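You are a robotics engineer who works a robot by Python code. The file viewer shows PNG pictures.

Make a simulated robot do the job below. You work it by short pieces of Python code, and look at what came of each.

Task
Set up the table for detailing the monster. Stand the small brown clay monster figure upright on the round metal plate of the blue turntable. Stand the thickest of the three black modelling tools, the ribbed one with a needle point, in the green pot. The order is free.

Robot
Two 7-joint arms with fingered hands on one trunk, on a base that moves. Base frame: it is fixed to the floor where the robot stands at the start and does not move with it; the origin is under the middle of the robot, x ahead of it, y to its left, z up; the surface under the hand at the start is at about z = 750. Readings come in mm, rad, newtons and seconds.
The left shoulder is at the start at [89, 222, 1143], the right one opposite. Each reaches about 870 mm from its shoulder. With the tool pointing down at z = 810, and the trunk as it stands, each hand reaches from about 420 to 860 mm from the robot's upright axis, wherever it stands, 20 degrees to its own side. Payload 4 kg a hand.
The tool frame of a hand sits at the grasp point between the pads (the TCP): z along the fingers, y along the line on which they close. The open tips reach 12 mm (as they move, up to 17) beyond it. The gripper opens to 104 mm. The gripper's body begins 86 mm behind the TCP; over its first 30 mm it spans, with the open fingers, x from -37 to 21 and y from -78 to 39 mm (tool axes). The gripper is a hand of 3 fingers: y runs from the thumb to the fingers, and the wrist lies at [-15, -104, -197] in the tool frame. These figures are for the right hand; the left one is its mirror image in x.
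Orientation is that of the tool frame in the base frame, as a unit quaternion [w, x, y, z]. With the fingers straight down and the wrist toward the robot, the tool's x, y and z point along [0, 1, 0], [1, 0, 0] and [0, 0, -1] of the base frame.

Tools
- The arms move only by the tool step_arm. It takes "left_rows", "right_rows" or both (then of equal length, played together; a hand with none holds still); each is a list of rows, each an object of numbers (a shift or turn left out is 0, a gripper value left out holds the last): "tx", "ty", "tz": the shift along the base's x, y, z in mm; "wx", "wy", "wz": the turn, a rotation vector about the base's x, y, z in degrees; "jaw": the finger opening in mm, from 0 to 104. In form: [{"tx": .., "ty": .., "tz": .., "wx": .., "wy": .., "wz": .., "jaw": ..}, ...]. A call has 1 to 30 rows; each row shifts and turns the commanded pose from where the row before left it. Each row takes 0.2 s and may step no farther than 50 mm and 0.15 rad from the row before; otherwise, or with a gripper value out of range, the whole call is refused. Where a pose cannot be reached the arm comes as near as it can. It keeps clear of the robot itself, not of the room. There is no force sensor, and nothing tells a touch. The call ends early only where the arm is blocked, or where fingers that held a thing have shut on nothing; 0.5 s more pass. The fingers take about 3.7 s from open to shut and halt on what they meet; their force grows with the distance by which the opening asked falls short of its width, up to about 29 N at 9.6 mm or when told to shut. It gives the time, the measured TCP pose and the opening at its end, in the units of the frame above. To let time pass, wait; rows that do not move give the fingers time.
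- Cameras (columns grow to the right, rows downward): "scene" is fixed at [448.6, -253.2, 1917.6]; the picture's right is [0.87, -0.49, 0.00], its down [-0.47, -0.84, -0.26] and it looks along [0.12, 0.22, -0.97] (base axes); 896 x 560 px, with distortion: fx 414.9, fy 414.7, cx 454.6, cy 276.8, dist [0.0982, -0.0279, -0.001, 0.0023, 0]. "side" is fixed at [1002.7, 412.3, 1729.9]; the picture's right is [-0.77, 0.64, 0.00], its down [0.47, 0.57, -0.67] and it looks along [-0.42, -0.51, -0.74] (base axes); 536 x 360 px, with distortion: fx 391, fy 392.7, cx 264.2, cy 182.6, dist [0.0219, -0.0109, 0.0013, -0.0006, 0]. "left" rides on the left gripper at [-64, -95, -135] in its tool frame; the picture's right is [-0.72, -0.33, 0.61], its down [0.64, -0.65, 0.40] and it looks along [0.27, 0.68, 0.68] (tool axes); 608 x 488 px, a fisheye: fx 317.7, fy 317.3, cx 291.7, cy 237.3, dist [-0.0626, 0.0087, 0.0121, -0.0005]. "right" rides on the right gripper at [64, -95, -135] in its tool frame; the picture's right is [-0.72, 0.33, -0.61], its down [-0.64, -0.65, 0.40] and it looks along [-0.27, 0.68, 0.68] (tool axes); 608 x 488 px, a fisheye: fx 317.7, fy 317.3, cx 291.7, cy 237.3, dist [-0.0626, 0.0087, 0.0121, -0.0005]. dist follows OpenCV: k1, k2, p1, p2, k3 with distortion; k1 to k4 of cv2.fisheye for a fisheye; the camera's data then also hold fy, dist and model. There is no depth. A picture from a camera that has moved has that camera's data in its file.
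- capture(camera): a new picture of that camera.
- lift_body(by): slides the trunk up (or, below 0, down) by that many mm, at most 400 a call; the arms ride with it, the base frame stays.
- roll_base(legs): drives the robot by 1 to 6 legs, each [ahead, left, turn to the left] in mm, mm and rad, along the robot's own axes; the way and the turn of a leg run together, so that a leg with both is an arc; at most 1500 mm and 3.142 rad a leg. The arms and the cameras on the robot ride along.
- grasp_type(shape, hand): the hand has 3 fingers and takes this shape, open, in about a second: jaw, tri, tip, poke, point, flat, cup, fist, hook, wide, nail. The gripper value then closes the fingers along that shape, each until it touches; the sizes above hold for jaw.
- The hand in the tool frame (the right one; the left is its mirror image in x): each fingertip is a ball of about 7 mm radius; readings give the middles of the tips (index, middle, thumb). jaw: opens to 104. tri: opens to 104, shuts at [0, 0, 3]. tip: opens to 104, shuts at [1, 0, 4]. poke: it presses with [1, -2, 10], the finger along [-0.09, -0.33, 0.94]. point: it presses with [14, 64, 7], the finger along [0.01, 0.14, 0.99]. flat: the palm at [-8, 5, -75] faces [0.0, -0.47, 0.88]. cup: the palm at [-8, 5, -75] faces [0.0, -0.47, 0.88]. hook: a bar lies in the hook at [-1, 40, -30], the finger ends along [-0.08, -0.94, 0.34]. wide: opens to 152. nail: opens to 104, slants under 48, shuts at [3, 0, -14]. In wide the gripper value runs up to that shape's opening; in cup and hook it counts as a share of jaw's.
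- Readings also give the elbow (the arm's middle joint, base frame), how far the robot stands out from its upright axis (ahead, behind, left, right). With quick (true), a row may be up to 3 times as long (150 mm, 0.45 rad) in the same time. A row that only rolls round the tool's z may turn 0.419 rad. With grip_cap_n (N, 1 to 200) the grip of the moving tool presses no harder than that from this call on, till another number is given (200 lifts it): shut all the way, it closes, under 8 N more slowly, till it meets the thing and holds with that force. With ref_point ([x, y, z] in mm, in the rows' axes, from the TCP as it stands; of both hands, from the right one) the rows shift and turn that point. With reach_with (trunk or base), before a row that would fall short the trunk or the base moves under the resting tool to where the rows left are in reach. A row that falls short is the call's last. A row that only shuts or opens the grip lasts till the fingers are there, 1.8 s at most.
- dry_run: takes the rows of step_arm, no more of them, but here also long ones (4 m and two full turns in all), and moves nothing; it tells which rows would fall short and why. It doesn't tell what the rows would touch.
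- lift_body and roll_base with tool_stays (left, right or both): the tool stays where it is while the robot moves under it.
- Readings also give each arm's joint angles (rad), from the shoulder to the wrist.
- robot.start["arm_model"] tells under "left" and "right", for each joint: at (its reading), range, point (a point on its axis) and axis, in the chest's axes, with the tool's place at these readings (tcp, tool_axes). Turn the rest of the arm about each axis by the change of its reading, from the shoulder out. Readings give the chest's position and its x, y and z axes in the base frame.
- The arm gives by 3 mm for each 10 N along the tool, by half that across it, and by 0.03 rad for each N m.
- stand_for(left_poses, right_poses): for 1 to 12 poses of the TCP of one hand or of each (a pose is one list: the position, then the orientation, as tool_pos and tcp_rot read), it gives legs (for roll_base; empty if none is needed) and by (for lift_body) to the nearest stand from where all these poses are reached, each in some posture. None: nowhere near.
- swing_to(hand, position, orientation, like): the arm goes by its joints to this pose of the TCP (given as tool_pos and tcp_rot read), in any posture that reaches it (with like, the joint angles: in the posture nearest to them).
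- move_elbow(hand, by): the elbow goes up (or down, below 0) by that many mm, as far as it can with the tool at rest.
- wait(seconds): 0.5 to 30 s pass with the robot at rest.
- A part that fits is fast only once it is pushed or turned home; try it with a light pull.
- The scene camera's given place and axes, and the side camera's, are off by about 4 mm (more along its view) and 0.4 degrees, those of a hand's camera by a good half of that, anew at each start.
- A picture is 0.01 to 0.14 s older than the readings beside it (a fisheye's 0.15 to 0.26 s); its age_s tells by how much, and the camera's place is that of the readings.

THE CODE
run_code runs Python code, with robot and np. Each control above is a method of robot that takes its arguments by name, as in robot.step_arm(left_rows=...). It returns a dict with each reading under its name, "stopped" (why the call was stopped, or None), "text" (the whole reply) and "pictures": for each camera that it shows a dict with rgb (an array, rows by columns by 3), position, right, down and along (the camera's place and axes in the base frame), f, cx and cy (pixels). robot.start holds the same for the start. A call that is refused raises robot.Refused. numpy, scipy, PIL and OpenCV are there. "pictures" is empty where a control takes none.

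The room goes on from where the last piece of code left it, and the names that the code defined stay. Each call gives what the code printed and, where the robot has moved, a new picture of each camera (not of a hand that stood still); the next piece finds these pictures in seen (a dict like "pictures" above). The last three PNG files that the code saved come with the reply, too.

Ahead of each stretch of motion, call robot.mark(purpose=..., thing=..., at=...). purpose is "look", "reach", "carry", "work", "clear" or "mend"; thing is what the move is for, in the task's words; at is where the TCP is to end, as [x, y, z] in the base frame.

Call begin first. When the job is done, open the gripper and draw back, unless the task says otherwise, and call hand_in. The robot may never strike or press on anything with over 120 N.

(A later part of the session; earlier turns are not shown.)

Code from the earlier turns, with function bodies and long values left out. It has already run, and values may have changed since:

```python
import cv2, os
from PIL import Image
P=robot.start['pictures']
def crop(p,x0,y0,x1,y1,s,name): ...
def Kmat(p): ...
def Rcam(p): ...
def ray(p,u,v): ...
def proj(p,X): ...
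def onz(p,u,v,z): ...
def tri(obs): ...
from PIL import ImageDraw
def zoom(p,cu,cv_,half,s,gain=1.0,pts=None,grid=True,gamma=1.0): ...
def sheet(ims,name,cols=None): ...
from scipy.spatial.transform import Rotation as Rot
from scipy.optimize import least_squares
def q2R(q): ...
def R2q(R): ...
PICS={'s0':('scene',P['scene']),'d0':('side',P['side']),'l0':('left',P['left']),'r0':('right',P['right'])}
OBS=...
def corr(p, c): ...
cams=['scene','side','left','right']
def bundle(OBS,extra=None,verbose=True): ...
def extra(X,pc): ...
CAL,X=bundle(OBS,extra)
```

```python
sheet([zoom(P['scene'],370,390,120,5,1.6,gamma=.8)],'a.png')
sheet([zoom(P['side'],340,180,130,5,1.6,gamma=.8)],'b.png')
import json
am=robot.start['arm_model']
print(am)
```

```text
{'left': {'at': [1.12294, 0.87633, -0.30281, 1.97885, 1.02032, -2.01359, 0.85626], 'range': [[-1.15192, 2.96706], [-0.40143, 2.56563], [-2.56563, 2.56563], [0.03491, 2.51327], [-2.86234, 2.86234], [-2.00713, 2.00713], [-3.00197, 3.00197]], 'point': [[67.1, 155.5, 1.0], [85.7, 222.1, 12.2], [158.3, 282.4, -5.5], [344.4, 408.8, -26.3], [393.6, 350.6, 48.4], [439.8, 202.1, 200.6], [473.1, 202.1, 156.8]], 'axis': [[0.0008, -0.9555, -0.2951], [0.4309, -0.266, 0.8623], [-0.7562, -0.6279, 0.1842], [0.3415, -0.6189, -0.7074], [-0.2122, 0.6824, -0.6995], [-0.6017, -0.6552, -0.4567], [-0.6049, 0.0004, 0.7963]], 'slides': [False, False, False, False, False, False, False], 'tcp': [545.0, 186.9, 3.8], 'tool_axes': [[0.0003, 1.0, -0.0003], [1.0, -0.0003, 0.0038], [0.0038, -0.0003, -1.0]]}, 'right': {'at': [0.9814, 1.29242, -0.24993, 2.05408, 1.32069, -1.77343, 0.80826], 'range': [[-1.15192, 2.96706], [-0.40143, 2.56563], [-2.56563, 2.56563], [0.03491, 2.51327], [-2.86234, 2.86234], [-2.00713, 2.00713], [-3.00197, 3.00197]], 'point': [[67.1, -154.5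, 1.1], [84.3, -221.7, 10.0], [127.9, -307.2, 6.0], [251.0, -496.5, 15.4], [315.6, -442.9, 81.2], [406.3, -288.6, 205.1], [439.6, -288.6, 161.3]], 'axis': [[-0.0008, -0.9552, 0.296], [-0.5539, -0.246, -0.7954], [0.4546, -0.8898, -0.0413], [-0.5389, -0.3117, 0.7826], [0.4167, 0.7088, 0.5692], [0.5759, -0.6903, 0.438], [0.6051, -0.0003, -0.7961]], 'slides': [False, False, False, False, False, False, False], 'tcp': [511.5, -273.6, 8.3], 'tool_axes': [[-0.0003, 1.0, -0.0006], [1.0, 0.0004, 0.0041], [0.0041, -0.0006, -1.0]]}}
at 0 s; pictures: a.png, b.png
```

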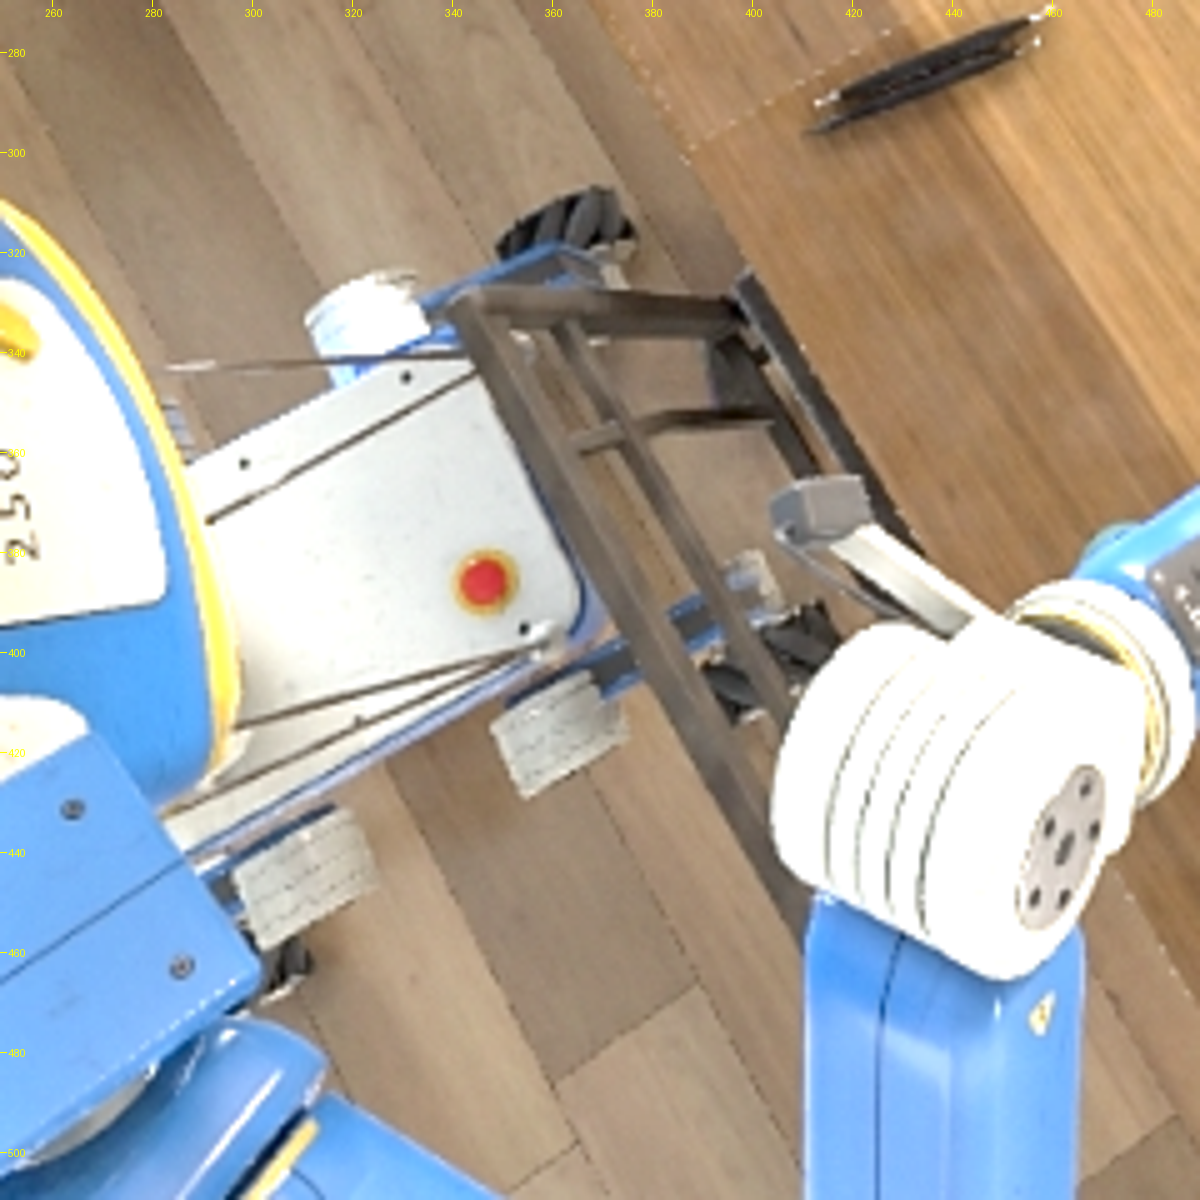

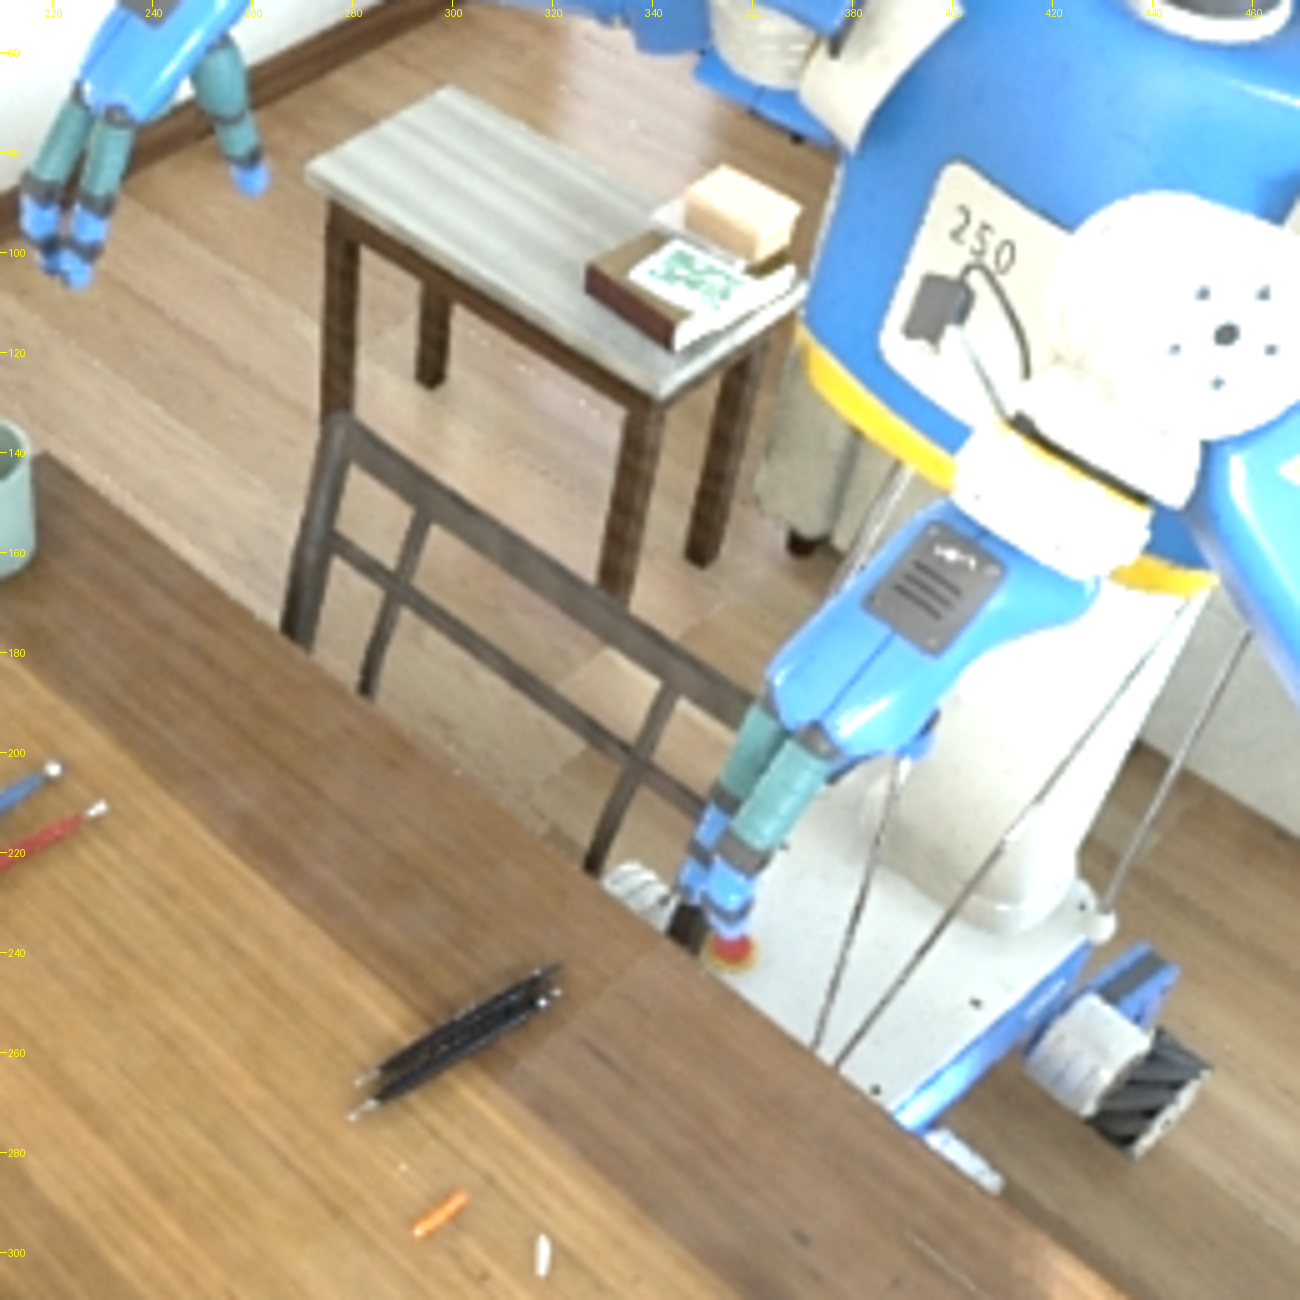

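```python
S=corr(P['scene'],CAL['scene']);D=corr(P['side'],CAL['side']);L=corr(P['left'],CAL['left']);Rr=corr(P['right'],CAL['right'])
ZT=756
print('table corners',onz(S,506,498,ZT),onz(D,218.5,140,ZT),onz(S,736,335,ZT),onz(S,488,30,ZT),onz(S,385,303,ZT),onz(S,200,30,ZT))
print('chair top corner',tri([(D,278,133),(Rr,133,417)]))
for z in (850,880,900): print('chair left top',z,onz(S,342,328,z))
print('seat rear',onz(S,398,325,450),onz(S,395,332,450))
print('side table legs',onz(D,295,126,0),onz(D,350,162,0), 'sofa foot',onz(D,370,160,0))
for z in (450,500,550): print(z,onz(D,271,83,z),onz(D,299,67,z),onz(D,341,128,z),onz(D,371,107,z))
print('wall foot',onz(D,0,210,0),onz(D,130,137,0),onz(D,300,62,0))
print('wall foot R',onz(Rr,380,380,0),onz(Rr,360,480,0),'cabinet',onz(Rr,290,107,0),onz(S,872,137,0),onz(S,735,5,0))
print('wheels',onz(S,376,316,75),onz(S,416,394,75),onz(S,367,307,100),onz(S,350,320,100),onz(S,310,462,75))
print('deck',tri([(S,346,386),(D,356,239)]),tri([(S,330.5,345),(D,384.5,267.5)]))
print('glass',onz(S,590,392,ZT),tri([(S,602,392),(D,150,177),(Rr,302,283)]))
print('brush ends',onz(S,646,273,ZT),onz(S,660,265,ZT))
def Rdown(yaw=0,pitch=0):
    # yaw: heading of thumb->fingers line; pitch: fingers lean forward
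    R0=np.array([[0,1,0],[1,0,0],[0,0,-1.]]).T
    return Rot.from_euler('z',yaw,degrees=True).as_matrix()@Rot.from_euler('y',-pitch,degrees=True).as_matrix()@R0
for hand in('left','right'):
  for yaw,pitch in((0,0),(-25,0),(0,30),(-20,30),(0,50),(-25,50)):
    try:
        r=robot.stand_for(**{hand+'_poses':[[1003,-304,835]+R2q(Rdown(yaw,pitch))]})
        print(hand,yaw,pitch,r['text'])
    except Exception as e: print(hand,yaw,pitch,e)
```

```text
table corners [ 443.1 -541.7  756. ] [ 443.6 -538.   756. ] [1191.8 -491.4  756. ] [1115.1  707.6  756. ] [396.8  44.8 756. ] [ 284.  1138.9  756. ]
chair top corner (array([ 413.7, -261.8,  962.1]), [12.9, 12.9])
chair left top 850 [276.8  15.2 850. ]
chair left top 880 [281.6   7.7 880. ]
chair left top 900 [284.9   2.6 900. ]
seat rear [387.8  30.2 450. ] [367.4  13.2 450. ]
side table legs [ -476.7 -1059.2     0. ] [-509.  -585.5    0. ] sofa foot [-619.1 -518.2    0. ]
450 [ -240.6 -1042.8   450. ] [ -477.  -1063.7   450. ] [-260.7 -518.9  450. ] [-509.8 -535.8  450. ]
500 [-192.  -986.1  500. ] [ -419.2 -1006.1   500. ] [-211.4 -482.6  500. ] [-450.7 -498.8  500. ]
550 [-143.5 -929.4  550. ] [-361.4 -948.6  550. ] [-162.  -446.3  550. ] [-391.7 -461.9  550. ]
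wall foot [ 1278.6 -1565.2     0. ] [  446.  -1668.3     0. ] [-1054.  -1631.3     0. ]
wall foot R [ 1251.  -1715.4     0. ] [  556.9 -1791.9     0. ] cabinet [2845.3 -173.5    0. ] [2837.9 -172.3    0. ] [2774.1  795.1    0. ]
wheels [304.5 186.1  75. ] [ 306.8 -196.    75. ] [289.6 235.6 100. ] [199.9 219.2 100. ] [-180.8 -217.4   75. ]
deck (array([122.1, -57.1, 356.4]), [0.5, 0.5]) (array([133.4, 103.4, 353.6]), [0.1, 0.1])
glass [ 768.3 -434.1  756. ] (array([ 761.8, -428.9,  864.7]), [2.2, 2.4, 0.4])
brush ends [1090.1 -236.7  756. ] [1137.8 -235.9  756. ]
left 0 0 legs: [[375.0, -750.0, 0.0]]
by: 0.0
left -25 0 legs: [[450.0, -750.0, 0.0]]
by: 0.0
left 0 30 legs: [[375.0, -750.0, 0.0]]
by: 0.0
left -20 30 legs: [[375.0, -750.0, 0.0]]
by: 0.0
left 0 50 legs: [[75.0, -150.0, 0.0], [0.0, 0.0, -1.047]]
by: -100.0
left -25 50 legs: [[75.0, -150.0, 0.0], [0.0, 0.0, -1.047]]
by: -100.0
right 0 0 legs: [[450.0, -750.0, 0.0], [0.0, 0.0, 1.047]]
by: -100.0
right -25 0 legs: None
by: None
right 0 30 legs: [[75.0, -225.0, 0.0], [0.0, 0.0, 1.047]]
by: -100.0
right -20 30 legs: [[75.0, -225.0, 0.0], [0.0, 0.0, 1.047]]
by: -100.0
right 0 50 legs: [[75.0, -225.0, 0.0], [0.0, 0.0, 1.047]]
by: -100.0
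right -25 50 legs: [[225.0, 225.0, 0.0], [0.0, 0.0, 0.524]]
by: -100.0
at 0 s; pictures: scene, side
```

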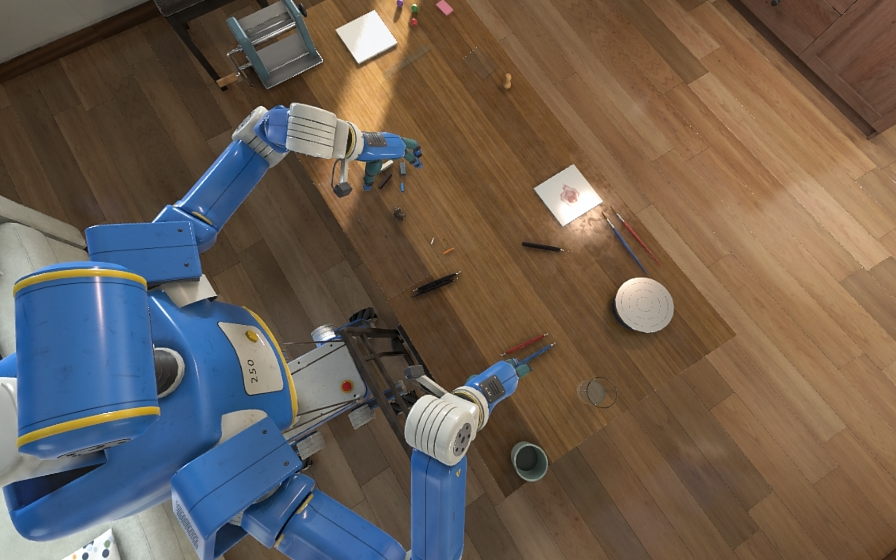

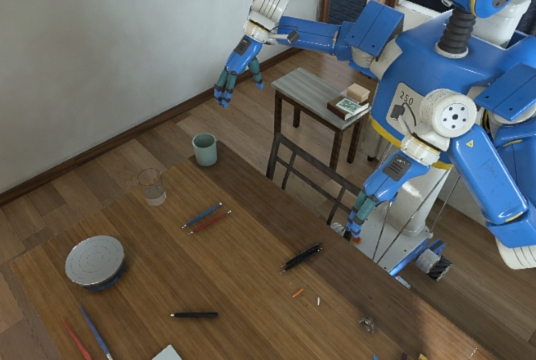

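```python
sheet([zoom(P['right'],90,400,90,6,1.8,gamma=.7)],'a.png')
sheet([zoom(P['left'],540,400,80,7,1.8,gamma=.7)],'b.png')
sheet([zoom(P['scene'],390,360,60,9,1.8,gamma=.7)],'c.png')
```

```text
at 0 s; pictures: a.png, b.png, c.png
```

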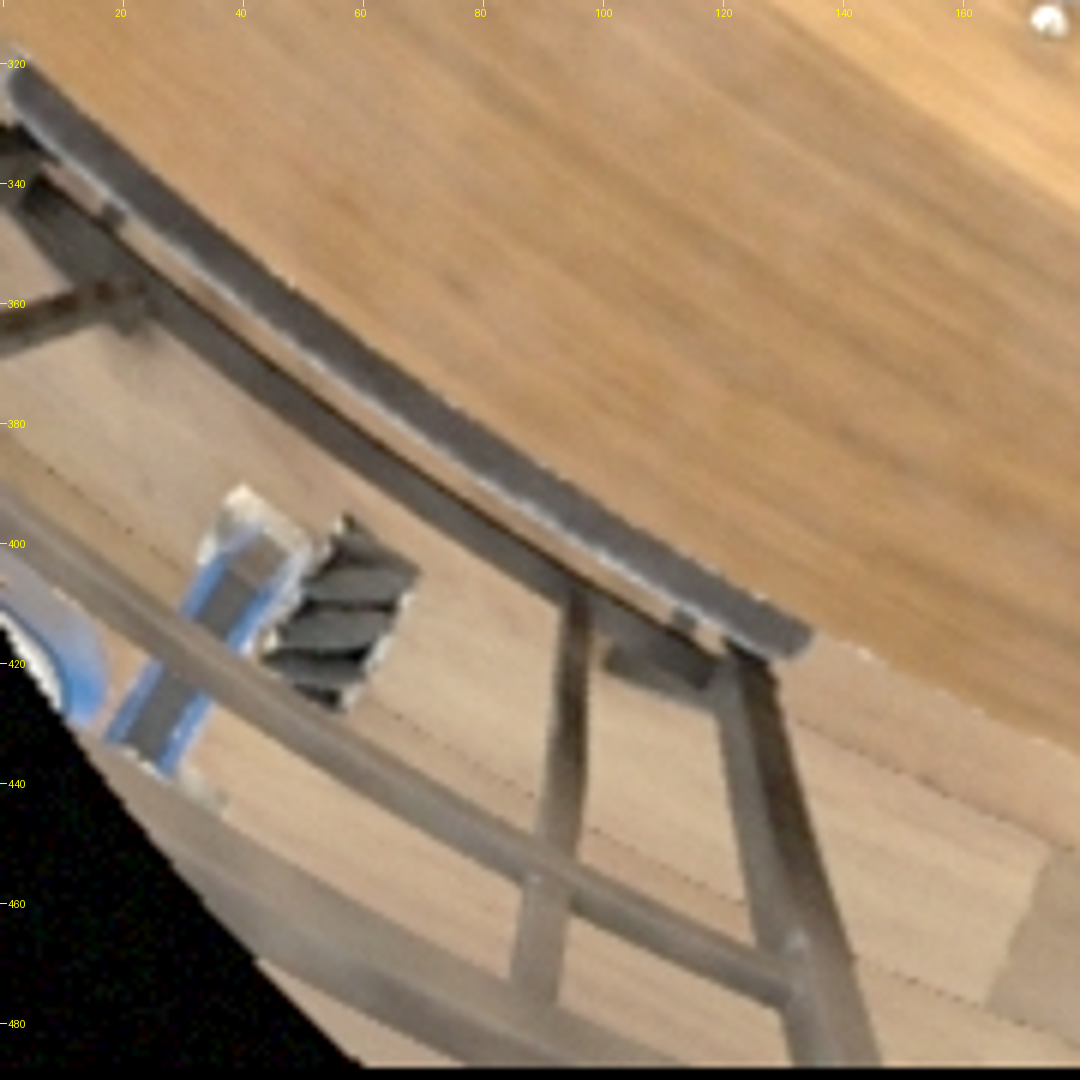

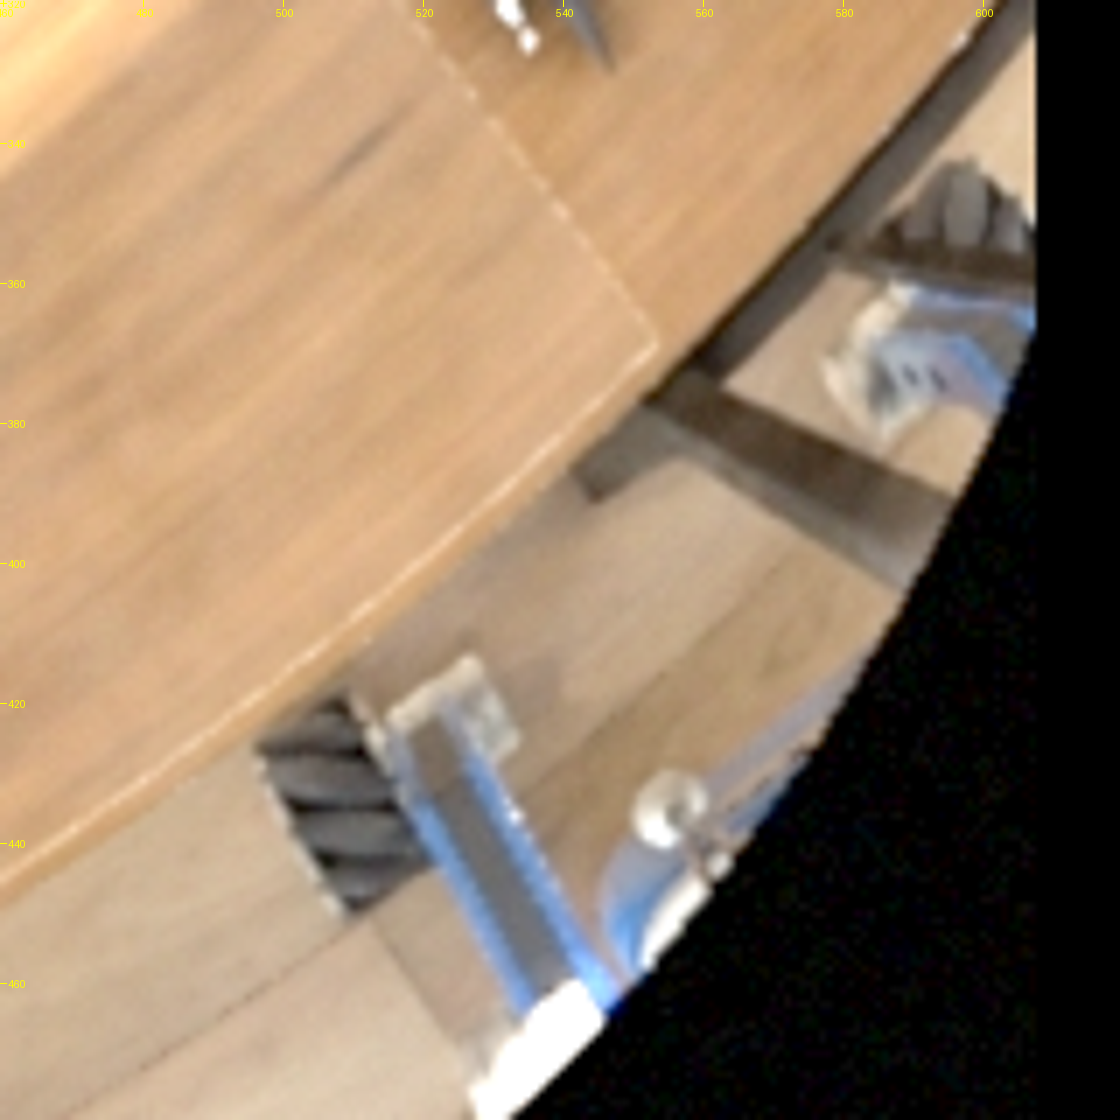

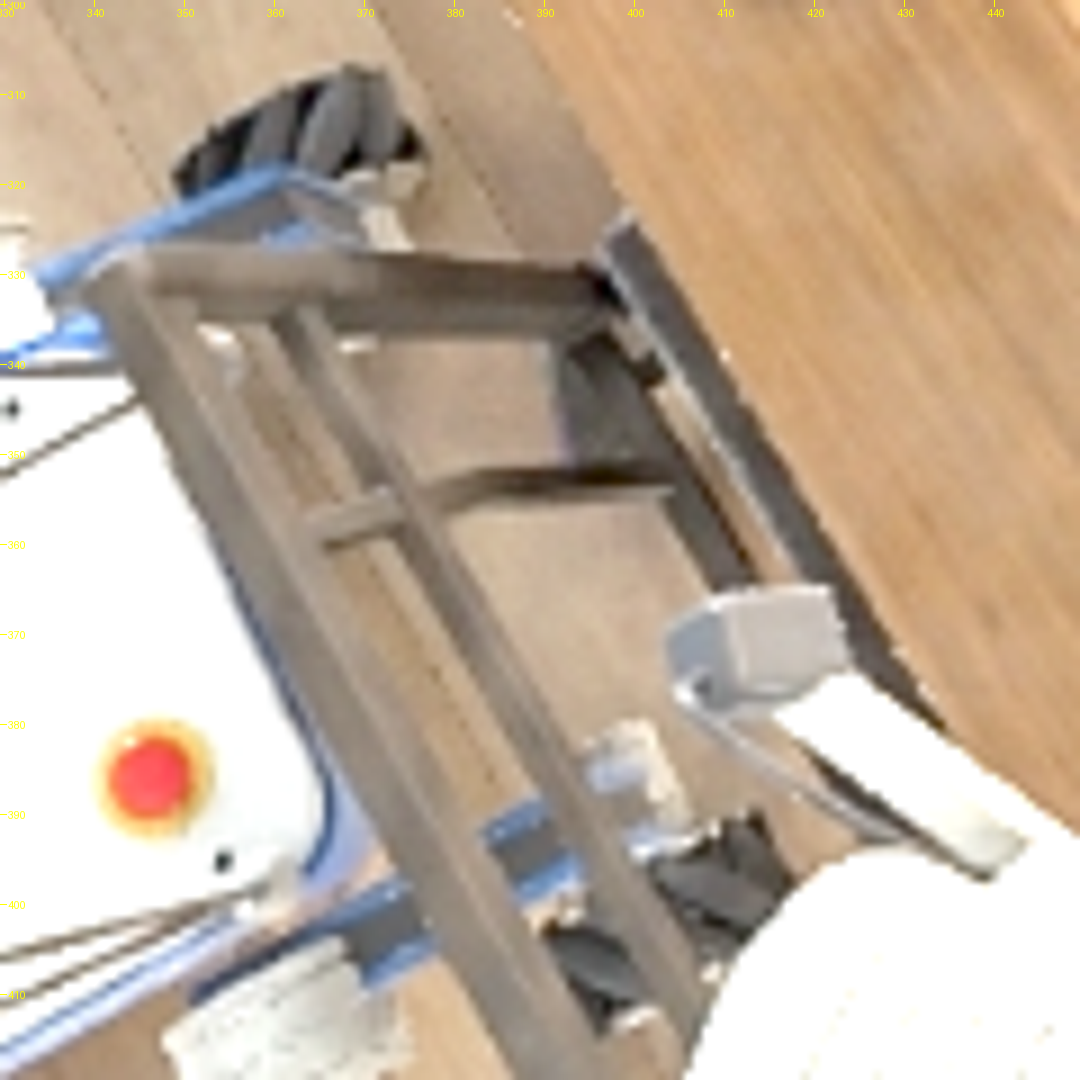

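```python
print('left foot',onz(L,544,391,0),onz(Rr,22,365,0),onz(S,392,351,0))
print('right foot',onz(Rr,100,421,0),onz(Rr,102,417,0))
print('cross R',tri([(Rr,91,453),(D,289,168)]),'cross L',tri([(S,374,356),(D,337,201)]))
print('rail R end',tri([(Rr,130,474),(D,276,158)]))
print('top R',[onz(D,278,133,z) for z in(850,880,900)])
print('seat',tri([(Rr,2,320),(S,399,324)]),onz(Rr,133,418,450))
print('chest',tri([(S,253,335),(D,424,95)]), onz(S,297,405,900),onz(S,297,405,950))
print('belt',[onz(D,385,135,z) for z in (850,900,950)])
# kinematics
def fk(hand,q,full=False):
    m=am[hand];R=np.eye(3);t=np.zeros(3);pts=[]
    for i in range(7):
        p=np.array(m['point'][i]);a=np.array(m['axis'][i]);a=a/np.linalg.norm(a)
        pts.append(R@p+t)
        th=q[i]-m['at'][i];K=np.array([[0,-a[2],a[1]],[a[2],0,-a[0]],[-a[1],a[0],0]])
        Ri=np.eye(3)+np.sin(th)*K+(1-np.cos(th))*K@K
        t=t+R@(p-Ri@p);R=R@Ri
    o=(R@np.array(m['tcp'])+t,R@np.array(m['tool_axes']).T)
    return o+(np.array(pts),) if full else o
def Rz(d): return Rot.from_euler('z',d,degrees=True).as_matrix()
def ik(hand,pos,R,base=(0,0,0),dz=0,q0=None):
    B=Rz(base[2]);c=np.array([base[0],base[1],1130+dz])+B@np.array([2,0,0])
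    p=B.T@(np.array(pos)-c);Rl=B.T@R
    rg=np.array(am[hand]['range']);q0=np.clip(np.array(am[hand]['at'] if q0 is None else q0),rg[:,0]+.01,rg[:,1]-.01)
    def res(q):
        a,b=fk(hand,q);return np.r_[a-p,200*Rot.from_matrix(b@Rl.T).as_rotvec(),0.5*(q-q0)]
    s=least_squares(res,q0,bounds=(rg[:,0],rg[:,1]))
    pts=fk(hand,s.x,True)[2]@B.T+c
    return s.x,float(np.linalg.norm(s.fun[:6])),pts
for base in((60,-150,-60),(60,-250,-70),(70,-330,-80),(70,-400,-90)):
  for yaw in(-30,0):
    for dz in(0,-100):
      q,e,pts=ik('left',[1003,-304,840],Rdown(yaw),base,dz)
      print(base,yaw,dz,round(e,1),np.round(q,2).tolist(),pts[3])
```

```text
left foot [291.7  17.7   0. ] [297.1  -0.7   0. ] [291.7  24.6   0. ]
right foot [ 314.5 -359.7    0. ] [ 333.9 -358.9    0. ]
cross R (array([ 317.5, -285.8,  726.2]), [1.1, 1.1]) cross L (array([301.3, -68.6, 733.7]), [1.6, 1.6])
rail R end (array([ 317.3, -358.9,  720.7]), [2.0, 2.0])
top R [array([ 319.8, -347. ,  850. ]), array([ 343. , -321.2,  880. ]), array([ 358.5, -304. ,  900. ])]
seat (array([392.4,  31.4, 451.4]), [0.1, 0.1]) [ 411.9 -374.6  450. ]
chest (array([ 168.9,   19.2, 1134.7]), [10.7, 10.7]) [ 122.6 -108.9  900. ] [ 138.7 -116.   950. ]
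belt [array([  45.3, -108.8,  850. ]), array([ 99.6, -79.3, 900. ]), array([154. , -49.9, 950. ])]
(60, -150, -60) -30 0 1.5 [0.94, 1.06, -0.39, 0.18, 1.22, -0.83, -0.33] [ 607.  -176.  1088.2]
(60, -150, -60) -30 -100 0.0 [0.92, 1.18, -0.23, 0.46, 1.02, -1.07, -0.16] [ 614.8 -141.6 1010.9]
(60, -150, -60) 0 0 0.0 [0.84, 1.07, -0.43, 0.47, 0.74, -0.96, 0.62] [ 605.8 -159.8 1068. ]
(60, -150, -60) 0 -100 0.0 [0.91, 1.18, -0.39, 0.62, 0.74, -1.17, 0.61] [ 614.2 -142.5 1005.2]
(60, -250, -70) -30 0 0.0 [0.15, 1.27, 0.36, 0.58, 1.19, -0.96, -0.35] [ 603.1 -187.3 1051. ]
(60, -250, -70) -30 -100 0.0 [0.16, 1.36, 0.51, 0.68, 1.08, -1.17, -0.28] [ 608.6 -179.7  984.4]
(60, -250, -70) 0 0 0.0 [0.06, 1.29, 0.19, 0.81, 0.87, -0.99, 0.56] [ 599.8 -171.1 1051.4]
(60, -250, -70) 0 -100 0.0 [0.09, 1.36, 0.41, 0.88, 0.78, -1.22, 0.48] [ 605.6 -171.   977.6]
(70, -330, -80) -30 0 0.0 [-0.36, 1.24, 0.94, 0.5, 1.27, -1.02, -0.61] [ 599.7 -256.7 1055.6]
(70, -330, -80) -30 -100 0.0 [-0.39, 1.31, 1.22, 0.62, 1.04, -1.24, -0.51] [ 603.6 -251.3  982.6]
(70, -330, -80) 0 0 0.0 [-0.42, 1.12, 0.94, 0.86, 0.78, -1.04, 0.29] [ 582.  -234.6 1025.5]
(70, -330, -80) 0 -100 0.0 [-0.36, 1.19, 1.19, 0.93, 0.63, -1.29, 0.2] [ 593.4 -246.1  945.9]
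(70, -400, -90) -30 0 19.0 [-0.66, 1.4, -1.51, 0.19, 1.2, 0.93, 1.97] [ 594.6 -353.3 1085.5]
(70, -400, -90) -30 -100 13.4 [-0.86, 1.52, -1.5, 0.19, 1.3, 1.08, 2.07] [ 597.6 -349.8 1036.2]
(70, -400, -90) 0 0 0.0 [-0.69, 1.59, -1.3, 0.5, 0.8, 0.61, 2.51] [ 608.4 -388.6 1133. ]
(70, -400, -90) 0 -100 0.0 [-0.79, 1.79, -1.52, 0.63, 1.12, 0.78, 2.46] [ 608.  -415.3 1091.3]
at 0 s; pictures: none, as the robot has not moved
```

```python
def Rh(yaw=0,pitch=0,roll=0):
    # roll about the tool's y
    return Rdown(yaw,pitch)@Rot.from_euler('y',roll,degrees=True).as_matrix()
for base in((25,-150,-86),(30,-230,-86),(10,-200,-80)):
  for dz in(0,-100):
    for pitch in(0,8,15,22):
      q,e,pts=ik('left',[1000,-304,845],Rh(0,pitch),base,dz,[0,1.3,.2,.8,.8,-1,.5])
      print(base,dz,pitch,round(e,1),np.round(q,2).tolist(),pts[3],round(np.linalg.norm(pts[5]-pts[1])))
base=(30,-230,-86)
for dz in(0,-100):
  q,e,pts=ik('left',[900,-48,760],Rh(51),base,dz,[0,1.3,.2,.8,.8,-1,.5]);print('tool',dz,round(e,1),np.round(q,2).tolist(),pts[3],round(np.linalg.norm(pts[5]-pts[1])))
  for yaw in(-30,0,30,50):
    R=Rh(yaw,0,-65)
    q2,e,pts=ik('left',[532,-484,860],R,base,dz,q);print('pot',yaw,R[:,0],R[:,2],round(e,1),np.round(q2,2).tolist(),pts[3],pts[5])
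print('wheel L',tri([(L,496,426),(S,367.5,307)]),'wheelR',tri([(Rr,57,395),(S,414,390)]),tri([(Rr,69,405),(S,418,397)]),'bracket R',tri([(Rr,39,391),(S,401,380)]))
print('motor',onz(S,355,429,250),onz(S,375,417,250),onz(S,355,429,200),onz(D,451,264,75),onz(D,436,281,75))
```

```text
(25, -150, -86) 0 0 6.6 [0.36, 1.3, 1.25, 0.19, -0.12, -0.86, 0.16] [ 570.7 -249.1 1086.5] 643
(25, -150, -86) 0 8 0.0 [-0.15, 1.32, 0.37, 0.59, 0.83, -0.8, 0.61] [ 567.6 -183.2 1060.8] 630
(25, -150, -86) 0 15 0.0 [-0.3, 1.26, 0.45, 0.79, 0.63, -0.75, 0.84] [ 560.4 -150.6 1046.5] 614
(25, -150, -86) 0 22 0.0 [-0.34, 1.17, 0.55, 0.92, 0.36, -0.73, 0.99] [ 549.8 -133.9 1023.3] 600
(25, -150, -86) -100 0 1.9 [0.41, 1.47, 0.78, 0.18, 0.29, -1.02, 0.18] [ 573.8 -250.4 1038. ] 643
(25, -150, -86) -100 8 0.0 [-0.28, 1.44, 0.57, 0.7, 0.86, -0.99, 0.58] [ 572.7 -166.8 1002.5] 622
(25, -150, -86) -100 15 0.0 [-0.4, 1.34, 0.7, 0.9, 0.66, -0.95, 0.73] [ 565.7 -138.   980.4] 602
(25, -150, -86) -100 22 0.0 [-0.43, 1.24, 0.77, 1.04, 0.46, -0.91, 0.84] [ 556.9 -121.4  955.8] 585
(30, -230, -86) 0 0 0.0 [-0.1, 1.38, 0.48, 0.28, 1.04, -0.85, 0.19] [ 576.9 -271.8 1081.1] 642
(30, -230, -86) 0 8 0.0 [-0.46, 1.26, 0.63, 0.72, 0.9, -0.78, 0.54] [ 562.1 -199.5 1058.5] 620
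(30, -230, -86) 0 15 0.0 [-0.54, 1.17, 0.7, 0.89, 0.68, -0.72, 0.73] [ 549.7 -173.9 1041.4] 603
(30, -230, -86) 0 22 0.0 [-0.53, 1.06, 0.77, 1.01, 0.42, -0.68, 0.85] [ 535.3 -161.7 1014.6] 589
(30, -230, -86) -100 0 0.0 [-0.33, 1.48, 0.69, 0.46, 1.04, -1.04, 0.27] [ 578.3 -242.  1020.8] 637
(30, -230, -86) -100 8 0.0 [-0.55, 1.32, 0.92, 0.82, 0.84, -1.01, 0.47] [ 565.5 -190.2  988.6] 611
(30, -230, -86) -100 15 0.0 [-0.59, 1.21, 0.97, 1.0, 0.68, -0.95, 0.59] [ 553.8 -167.   965.3] 591
(30, -230, -86) -100 22 0.0 [-0.6, 1.12, 1.0, 1.12, 0.51, -0.89, 0.69] [ 541.8 -153.   941.6] 573
(10, -200, -80) 0 0 11.9 [0.49, 1.27, 1.36, 0.19, -0.31, -0.83, 0.07] [ 562.  -263.2 1086.3] 643
(10, -200, -80) 0 8 0.0 [0.08, 1.32, 0.27, 0.47, 0.83, -0.76, 0.46] [ 557.8 -217.4 1061.2] 636
(10, -200, -80) 0 15 0.0 [-0.14, 1.28, 0.34, 0.72, 0.68, -0.71, 0.73] [ 549.4 -176.2 1046.3] 620
(10, -200, -80) 0 22 0.0 [-0.23, 1.2, 0.44, 0.86, 0.42, -0.67, 0.91] [ 538.9 -156.2 1025.7] 607
(10, -200, -80) -100 0 6.8 [0.64, 1.4, 1.25, 0.19, -0.33, -1.0, 0.06] [ 565.6 -264.8 1037.5] 643
(10, -200, -80) -100 8 0.0 [-0.04, 1.46, 0.38, 0.61, 0.89, -0.95, 0.48] [ 562.5 -195.  1004.1] 628
(10, -200, -80) -100 15 0.0 [-0.26, 1.39, 0.53, 0.84, 0.74, -0.89, 0.67] [ 554.7 -159.5  986.9] 609
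(10, -200, -80) -100 22 0.0 [-0.33, 1.3, 0.63, 0.99, 0.53, -0.85, 0.8] [ 545.6 -139.8  963.8] 592
tool 0 0.0 [-0.82, 1.02, 0.77, 0.81, 0.74, -1.07, 1.29] [ 512.5  -99.7 1039.6] 612
pot -30 [ 0.2  0.4 -0.9] [-0.5 -0.8 -0.4] 0.0 [-0.79, 0.19, 0.81, 2.19, 1.56, -0.77, 0.38] [299.4 -53.7 901.7] [ 534.1 -271.5  929.7]
pot 0 [ 0.   0.4 -0.9] [ 0.  -0.9 -0.4] 0.0 [-0.86, -0.03, 0.56, 2.46, 0.4, -0.52, 1.37] [221.9 -53.5 900.7] [ 427.5 -298.9  929.6]
pot 30 [-0.2  0.4 -0.9] [ 0.5 -0.8 -0.4] 3.1 [-0.8, 0.52, 0.0, 2.51, -0.76, -1.39, 2.73] [380.3 -56.9 929. ] [ 349.2 -376.8  925.5]
pot 50 [-0.3  0.3 -0.9] [ 0.7 -0.6 -0.4] 0.0 [-0.53, 0.25, -0.02, 2.45, -0.99, -1.69, 2.55] [ 318.1 -133.6  850.3] [ 323.  -445.   929.6]
tool -100 0.0 [-0.92, 1.0, 1.09, 1.0, 0.66, -1.31, 1.19] [504.  -77.  962.5] 591
pot -30 [ 0.2  0.4 -0.9] [-0.5 -0.8 -0.4] 0.0 [-0.73, 0.25, 1.05, 2.37, 1.49, -0.97, 0.72] [327.2 -61.8 800.9] [ 534.1 -271.5  929.7]
pot 0 [ 0.   0.4 -0.9] [ 0.  -0.9 -0.4] 34.3 [-1.15, 0.52, 0.65, 2.51, 0.12, -0.42, 2.24] [362.6  15.3 927.1] [ 467.2 -287.7  903.7]
pot 30 [-0.2  0.4 -0.9] [ 0.5 -0.8 -0.4] 67.4 [-0.66, 0.63, 0.0, 2.51, -0.87, -1.57, 2.73] [421.9 -98.1 819.4] [ 353.5 -411.1  845.3]
pot 50 [-0.3  0.3 -0.9] [ 0.7 -0.6 -0.4] 35.2 [-0.26, 0.39, 0.0, 2.51, -1.05, -2.01, 2.29] [ 375.1 -215.8  738.4] [ 322.8 -487.6  901.8]
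wheel L (array([301.5, 228.2, 115.3]), [8.9, 8.9]) wheelR (array([ 309.4, -177.6,  117.6]), [1.9, 1.9]) (array([ 340.4, -221.3,  463.7]), [2.4, 2.4]) bracket R (array([ 292.5, -126.6,  239.2]), [0.0, 0.0])
motor [  65.6 -200.4  250. ] [ 148.1 -199.2  250. ] [  54.1 -198.8  200. ] [-303.7  229.3   75. ] [-171.5  236.2   75. ]
at 0 s; pictures: none, as the robot has not moved
```

```python
from scipy.spatial.transform import Slerp
from scipy.interpolate import PchipInterpolator
last=robot.start
CMD={'left':[np.array(last['left_tool_pos'],float),q2R(last['left_tcp_rot']),104.]}
def plan(ways,hand='left',step=42,rot=0.125,nmin=2,jaw=None,ease=True):
    p0,R0,j0=CMD[hand]
    ps=[p0]+[np.array(w[0],float) for w in ways];Rs=[R0]
    for w in ways: Rs.append(Rs[-1] if w[1] is None else w[1])
    d=[max(np.linalg.norm(ps[i+1]-ps[i])/step,Rot.from_matrix(Rs[i+1]@Rs[i].T).magnitude()/rot,1e-3) for i in range(len(ways))]
    T=np.r_[0,np.cumsum(d)];f=PchipInterpolator(T,np.array(ps));sl=Slerp(T,Rot.from_matrix(np.array(Rs)))
    n=max(nmin,int(np.ceil(T[-1])))
    while True:
        w=np.ones(n)
        if ease and n>=4: w[0]=.5;w[-1]=.35;w[-2]=.75
        t=np.clip(np.r_[0,np.cumsum(w)]/w.sum()*T[-1],0,T[-1]);pp=f(t);RR=sl(t)
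        dp=np.diff(pp,axis=0);dr=(RR[1:]*RR[:-1].inv()).as_rotvec()
        if np.linalg.norm(dp,axis=1).max()<=min(49,step*1.15) and np.linalg.norm(dr,axis=1).max()<=min(.148,rot*1.15): break
        n+=1
    rows=[]
    for i in range(n):
        r=dict(zip(('tx','ty','tz','wx','wy','wz'),map(float,np.r_[dp[i],np.degrees(dr[i])])))
        if jaw is not None: r['jaw']=float(jaw)
        rows.append(r)
    return rows,[ps[-1],Rs[-1],j0 if jaw is None else jaw]
def show(r,hand='left'):
    e=np.degrees(Rot.from_matrix(q2R(r[hand+'_tcp_rot'])@CMD[hand][1].T).as_rotvec())
    print('stopped',r['stopped'],'t',r['clock'],'pos',r[hand+'_tool_pos'],'cmd',CMD[hand][0],'rot err',np.round(e,2).tolist(),'gap',r[hand+'_finger_gap'])
    print(' tips',np.array(r[hand+'_fingertips']).tolist(),'q',np.array(r[hand+'_joint angles']).tolist(),'elbow',r[hand+'_elbow'],'base',np.array(r['robot x, y, heading']).tolist(),'chest',r['chest position'])
def go(ways,hand='left',kw={},**k):
    global last
    rows,end=plan(ways,hand,**k)
    last=robot.step_arm(**{hand+'_rows':rows},**kw);CMD[hand]=end;show(last,hand);return last
def dry(ways,hand='left',**k):
    rows,end=plan(ways,hand,**k);r=robot.dry_run(**{hand+'_rows':rows});print(len(rows),'rows',r['text']);return r
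W=[([551,268,862],Rh(0,12))]
r=dry(W,jaw=64)
```

```text
8 rows every row is in reach
left fingertips at the last pose, as now bent (base frame): [[607.0, 262.0, 873.0], [608.0, 279.0, 872.0], [492.0, 268.0, 849.0]]
at 0 s; pictures: scene, side
```

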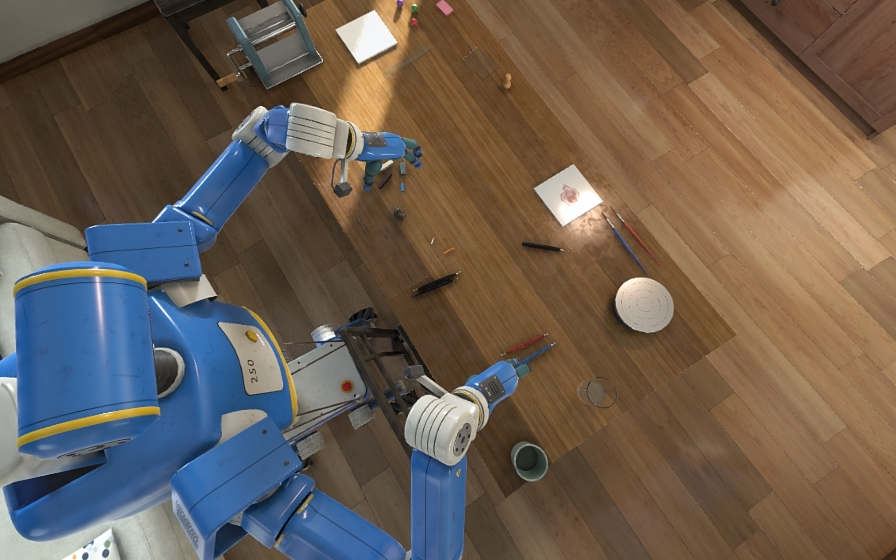

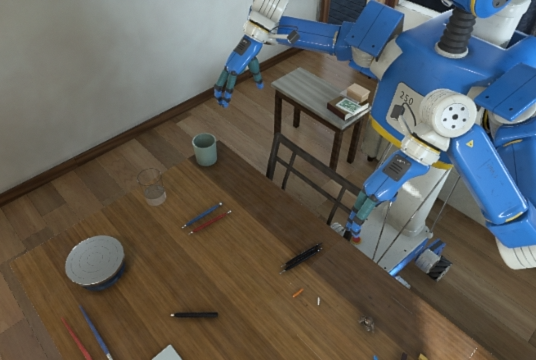

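```python
robot.mark(purpose='reach',thing='small brown clay monster figure',at=[553,270,780])
r=go(W,jaw=64)
P1={c:robot.capture(camera=c)['pictures'][c] for c in('left','scene','side')}
r1=r
L1=corr(P1['left'],CAL['left'])
u=proj(L1,[553,270,775]);print(u)
sheet([zoom(P1['left'],u[0],u[1],50,10,1.8)],'a.png')
```

```text
stopped None t 2.9 pos [549.5, 267.9, 864.1] cmd [551. 268. 862.] rot err [-0.22, -0.1, -0.19] gap 64.4
 tips [[-5.6, 38.8, 4.0], [10.3, 38.1, 4.0], [-0.2, -39.8, 2.4]] q [0.309, 1.129, -0.442, 2.19, 0.506, -1.148, 0.941] elbow [171.6, 506.6, 1006.1] base [1.4, -0.4, 0.001] chest [2.9, 0.7, 1130.1]
[373.4 341.2]
at 3 s; pictures: scene, left, side, a.png
```

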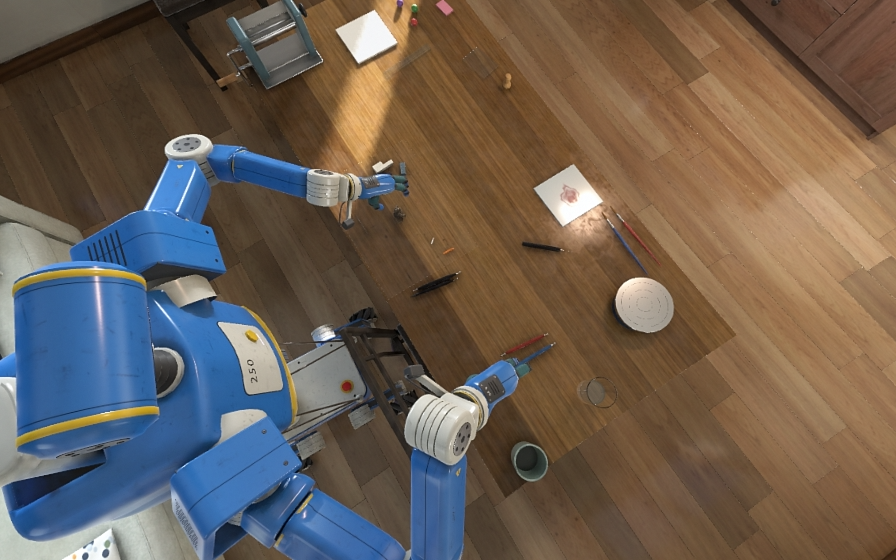

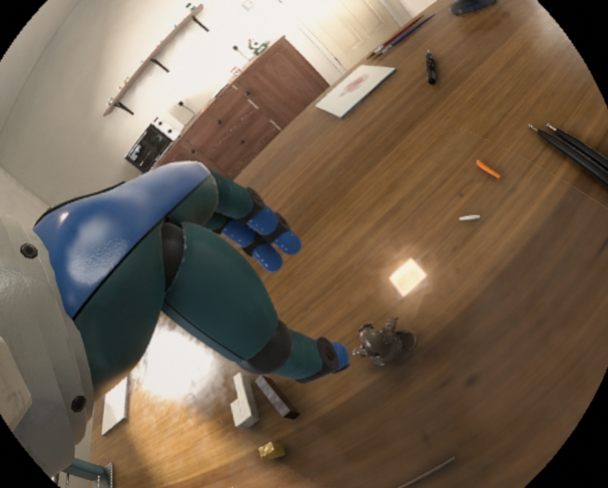

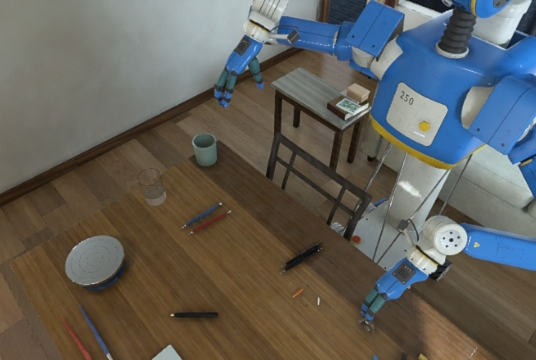

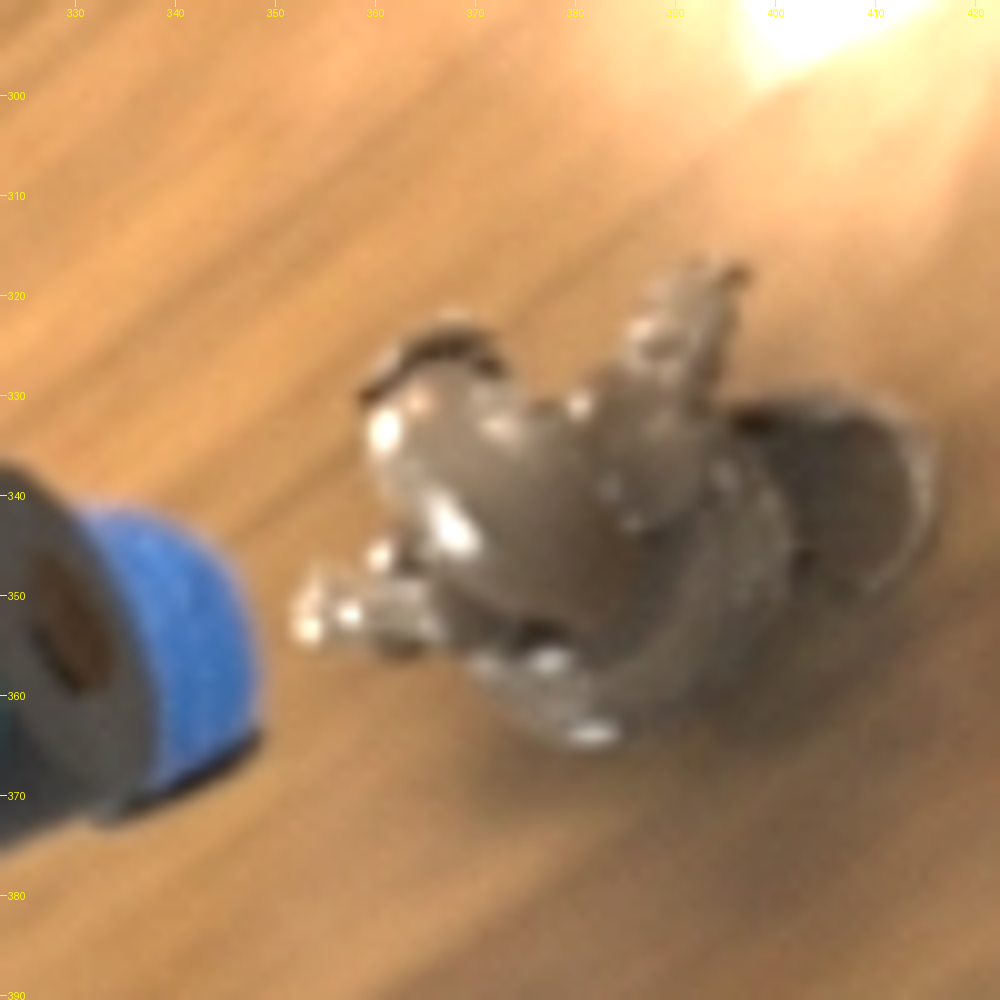

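```python
def rect(p,C,half=35,s=8,gain=1.8,gamma=1.,pts=None,up=(0,0,1),ticks=10):
    # upright virtual view centred on C, in mm at C's distance
    C=np.array(C,float);a=C-p['position'];dist=np.linalg.norm(a);a/=dist
    rt=np.cross(a,up);rt/=np.linalg.norm(rt);dn=np.cross(a,rt)
    n=int(2*half*s);g=(np.arange(n)+.5)/s-half;U,V=np.meshgrid(g,g)
    uv=proj(p,(C+U[...,None]*rt+V[...,None]*dn).reshape(-1,3)).reshape(n,n,2).astype(np.float32)
    im=cv2.remap(p['rgb'].astype(np.float32),uv[...,0],uv[...,1],cv2.INTER_CUBIC)
    im=Image.fromarray(np.clip(255*(np.clip(im,0,255)/255)**gamma*gain,0,255).astype(np.uint8));d=ImageDraw.Draw(im)
    for t in range(-(half//ticks)*ticks,half+1,ticks):
        x=(t+half)*s;d.line([x,0,x,6],fill='yellow');d.text((x-6,7),str(t),fill='yellow');d.line([0,x,6,x],fill='yellow');d.text((8,x-5),str(t),fill='yellow')
    if pts is not None:
        for col,pp in pts:
            for Q in np.atleast_2d(pp):
                w=Q-p['position'];w=w*dist/(w@a);x=(w@rt+half)*s;y=(w@dn+half)*s
                d.ellipse([x-1,y-1,x+1,y+1],fill=col)
    im.topix=lambda x,y: proj(p,C+(x/s-half)*rt+(y/s-half)*dn)
    return im
C0=[552,264,775]
ims=[rect(p,C0,32,8,1.9) for p in(L1,L,S,D)]
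sheet(ims,'a.png',2)
sheet([zoom(P1['left'],478,194,40,7,1.5),zoom(P1['left'],535,130,20,14,1.5),zoom(P1['left'],356,90,44,6,1.1),zoom(P1['left'],431,67,20,14,1.5)],'b.png',2)
sheet([zoom(P1['left'],262,418,50,6,1.3),zoom(P1['scene'],385,178,30,10,1.3),zoom(P['left'],330,418,30,10,1.3),zoom(P['side'],405,345,30,10,1.5)],'c.png',2)
```

```text
at 3 s; pictures: a.png, b.png, c.png
```

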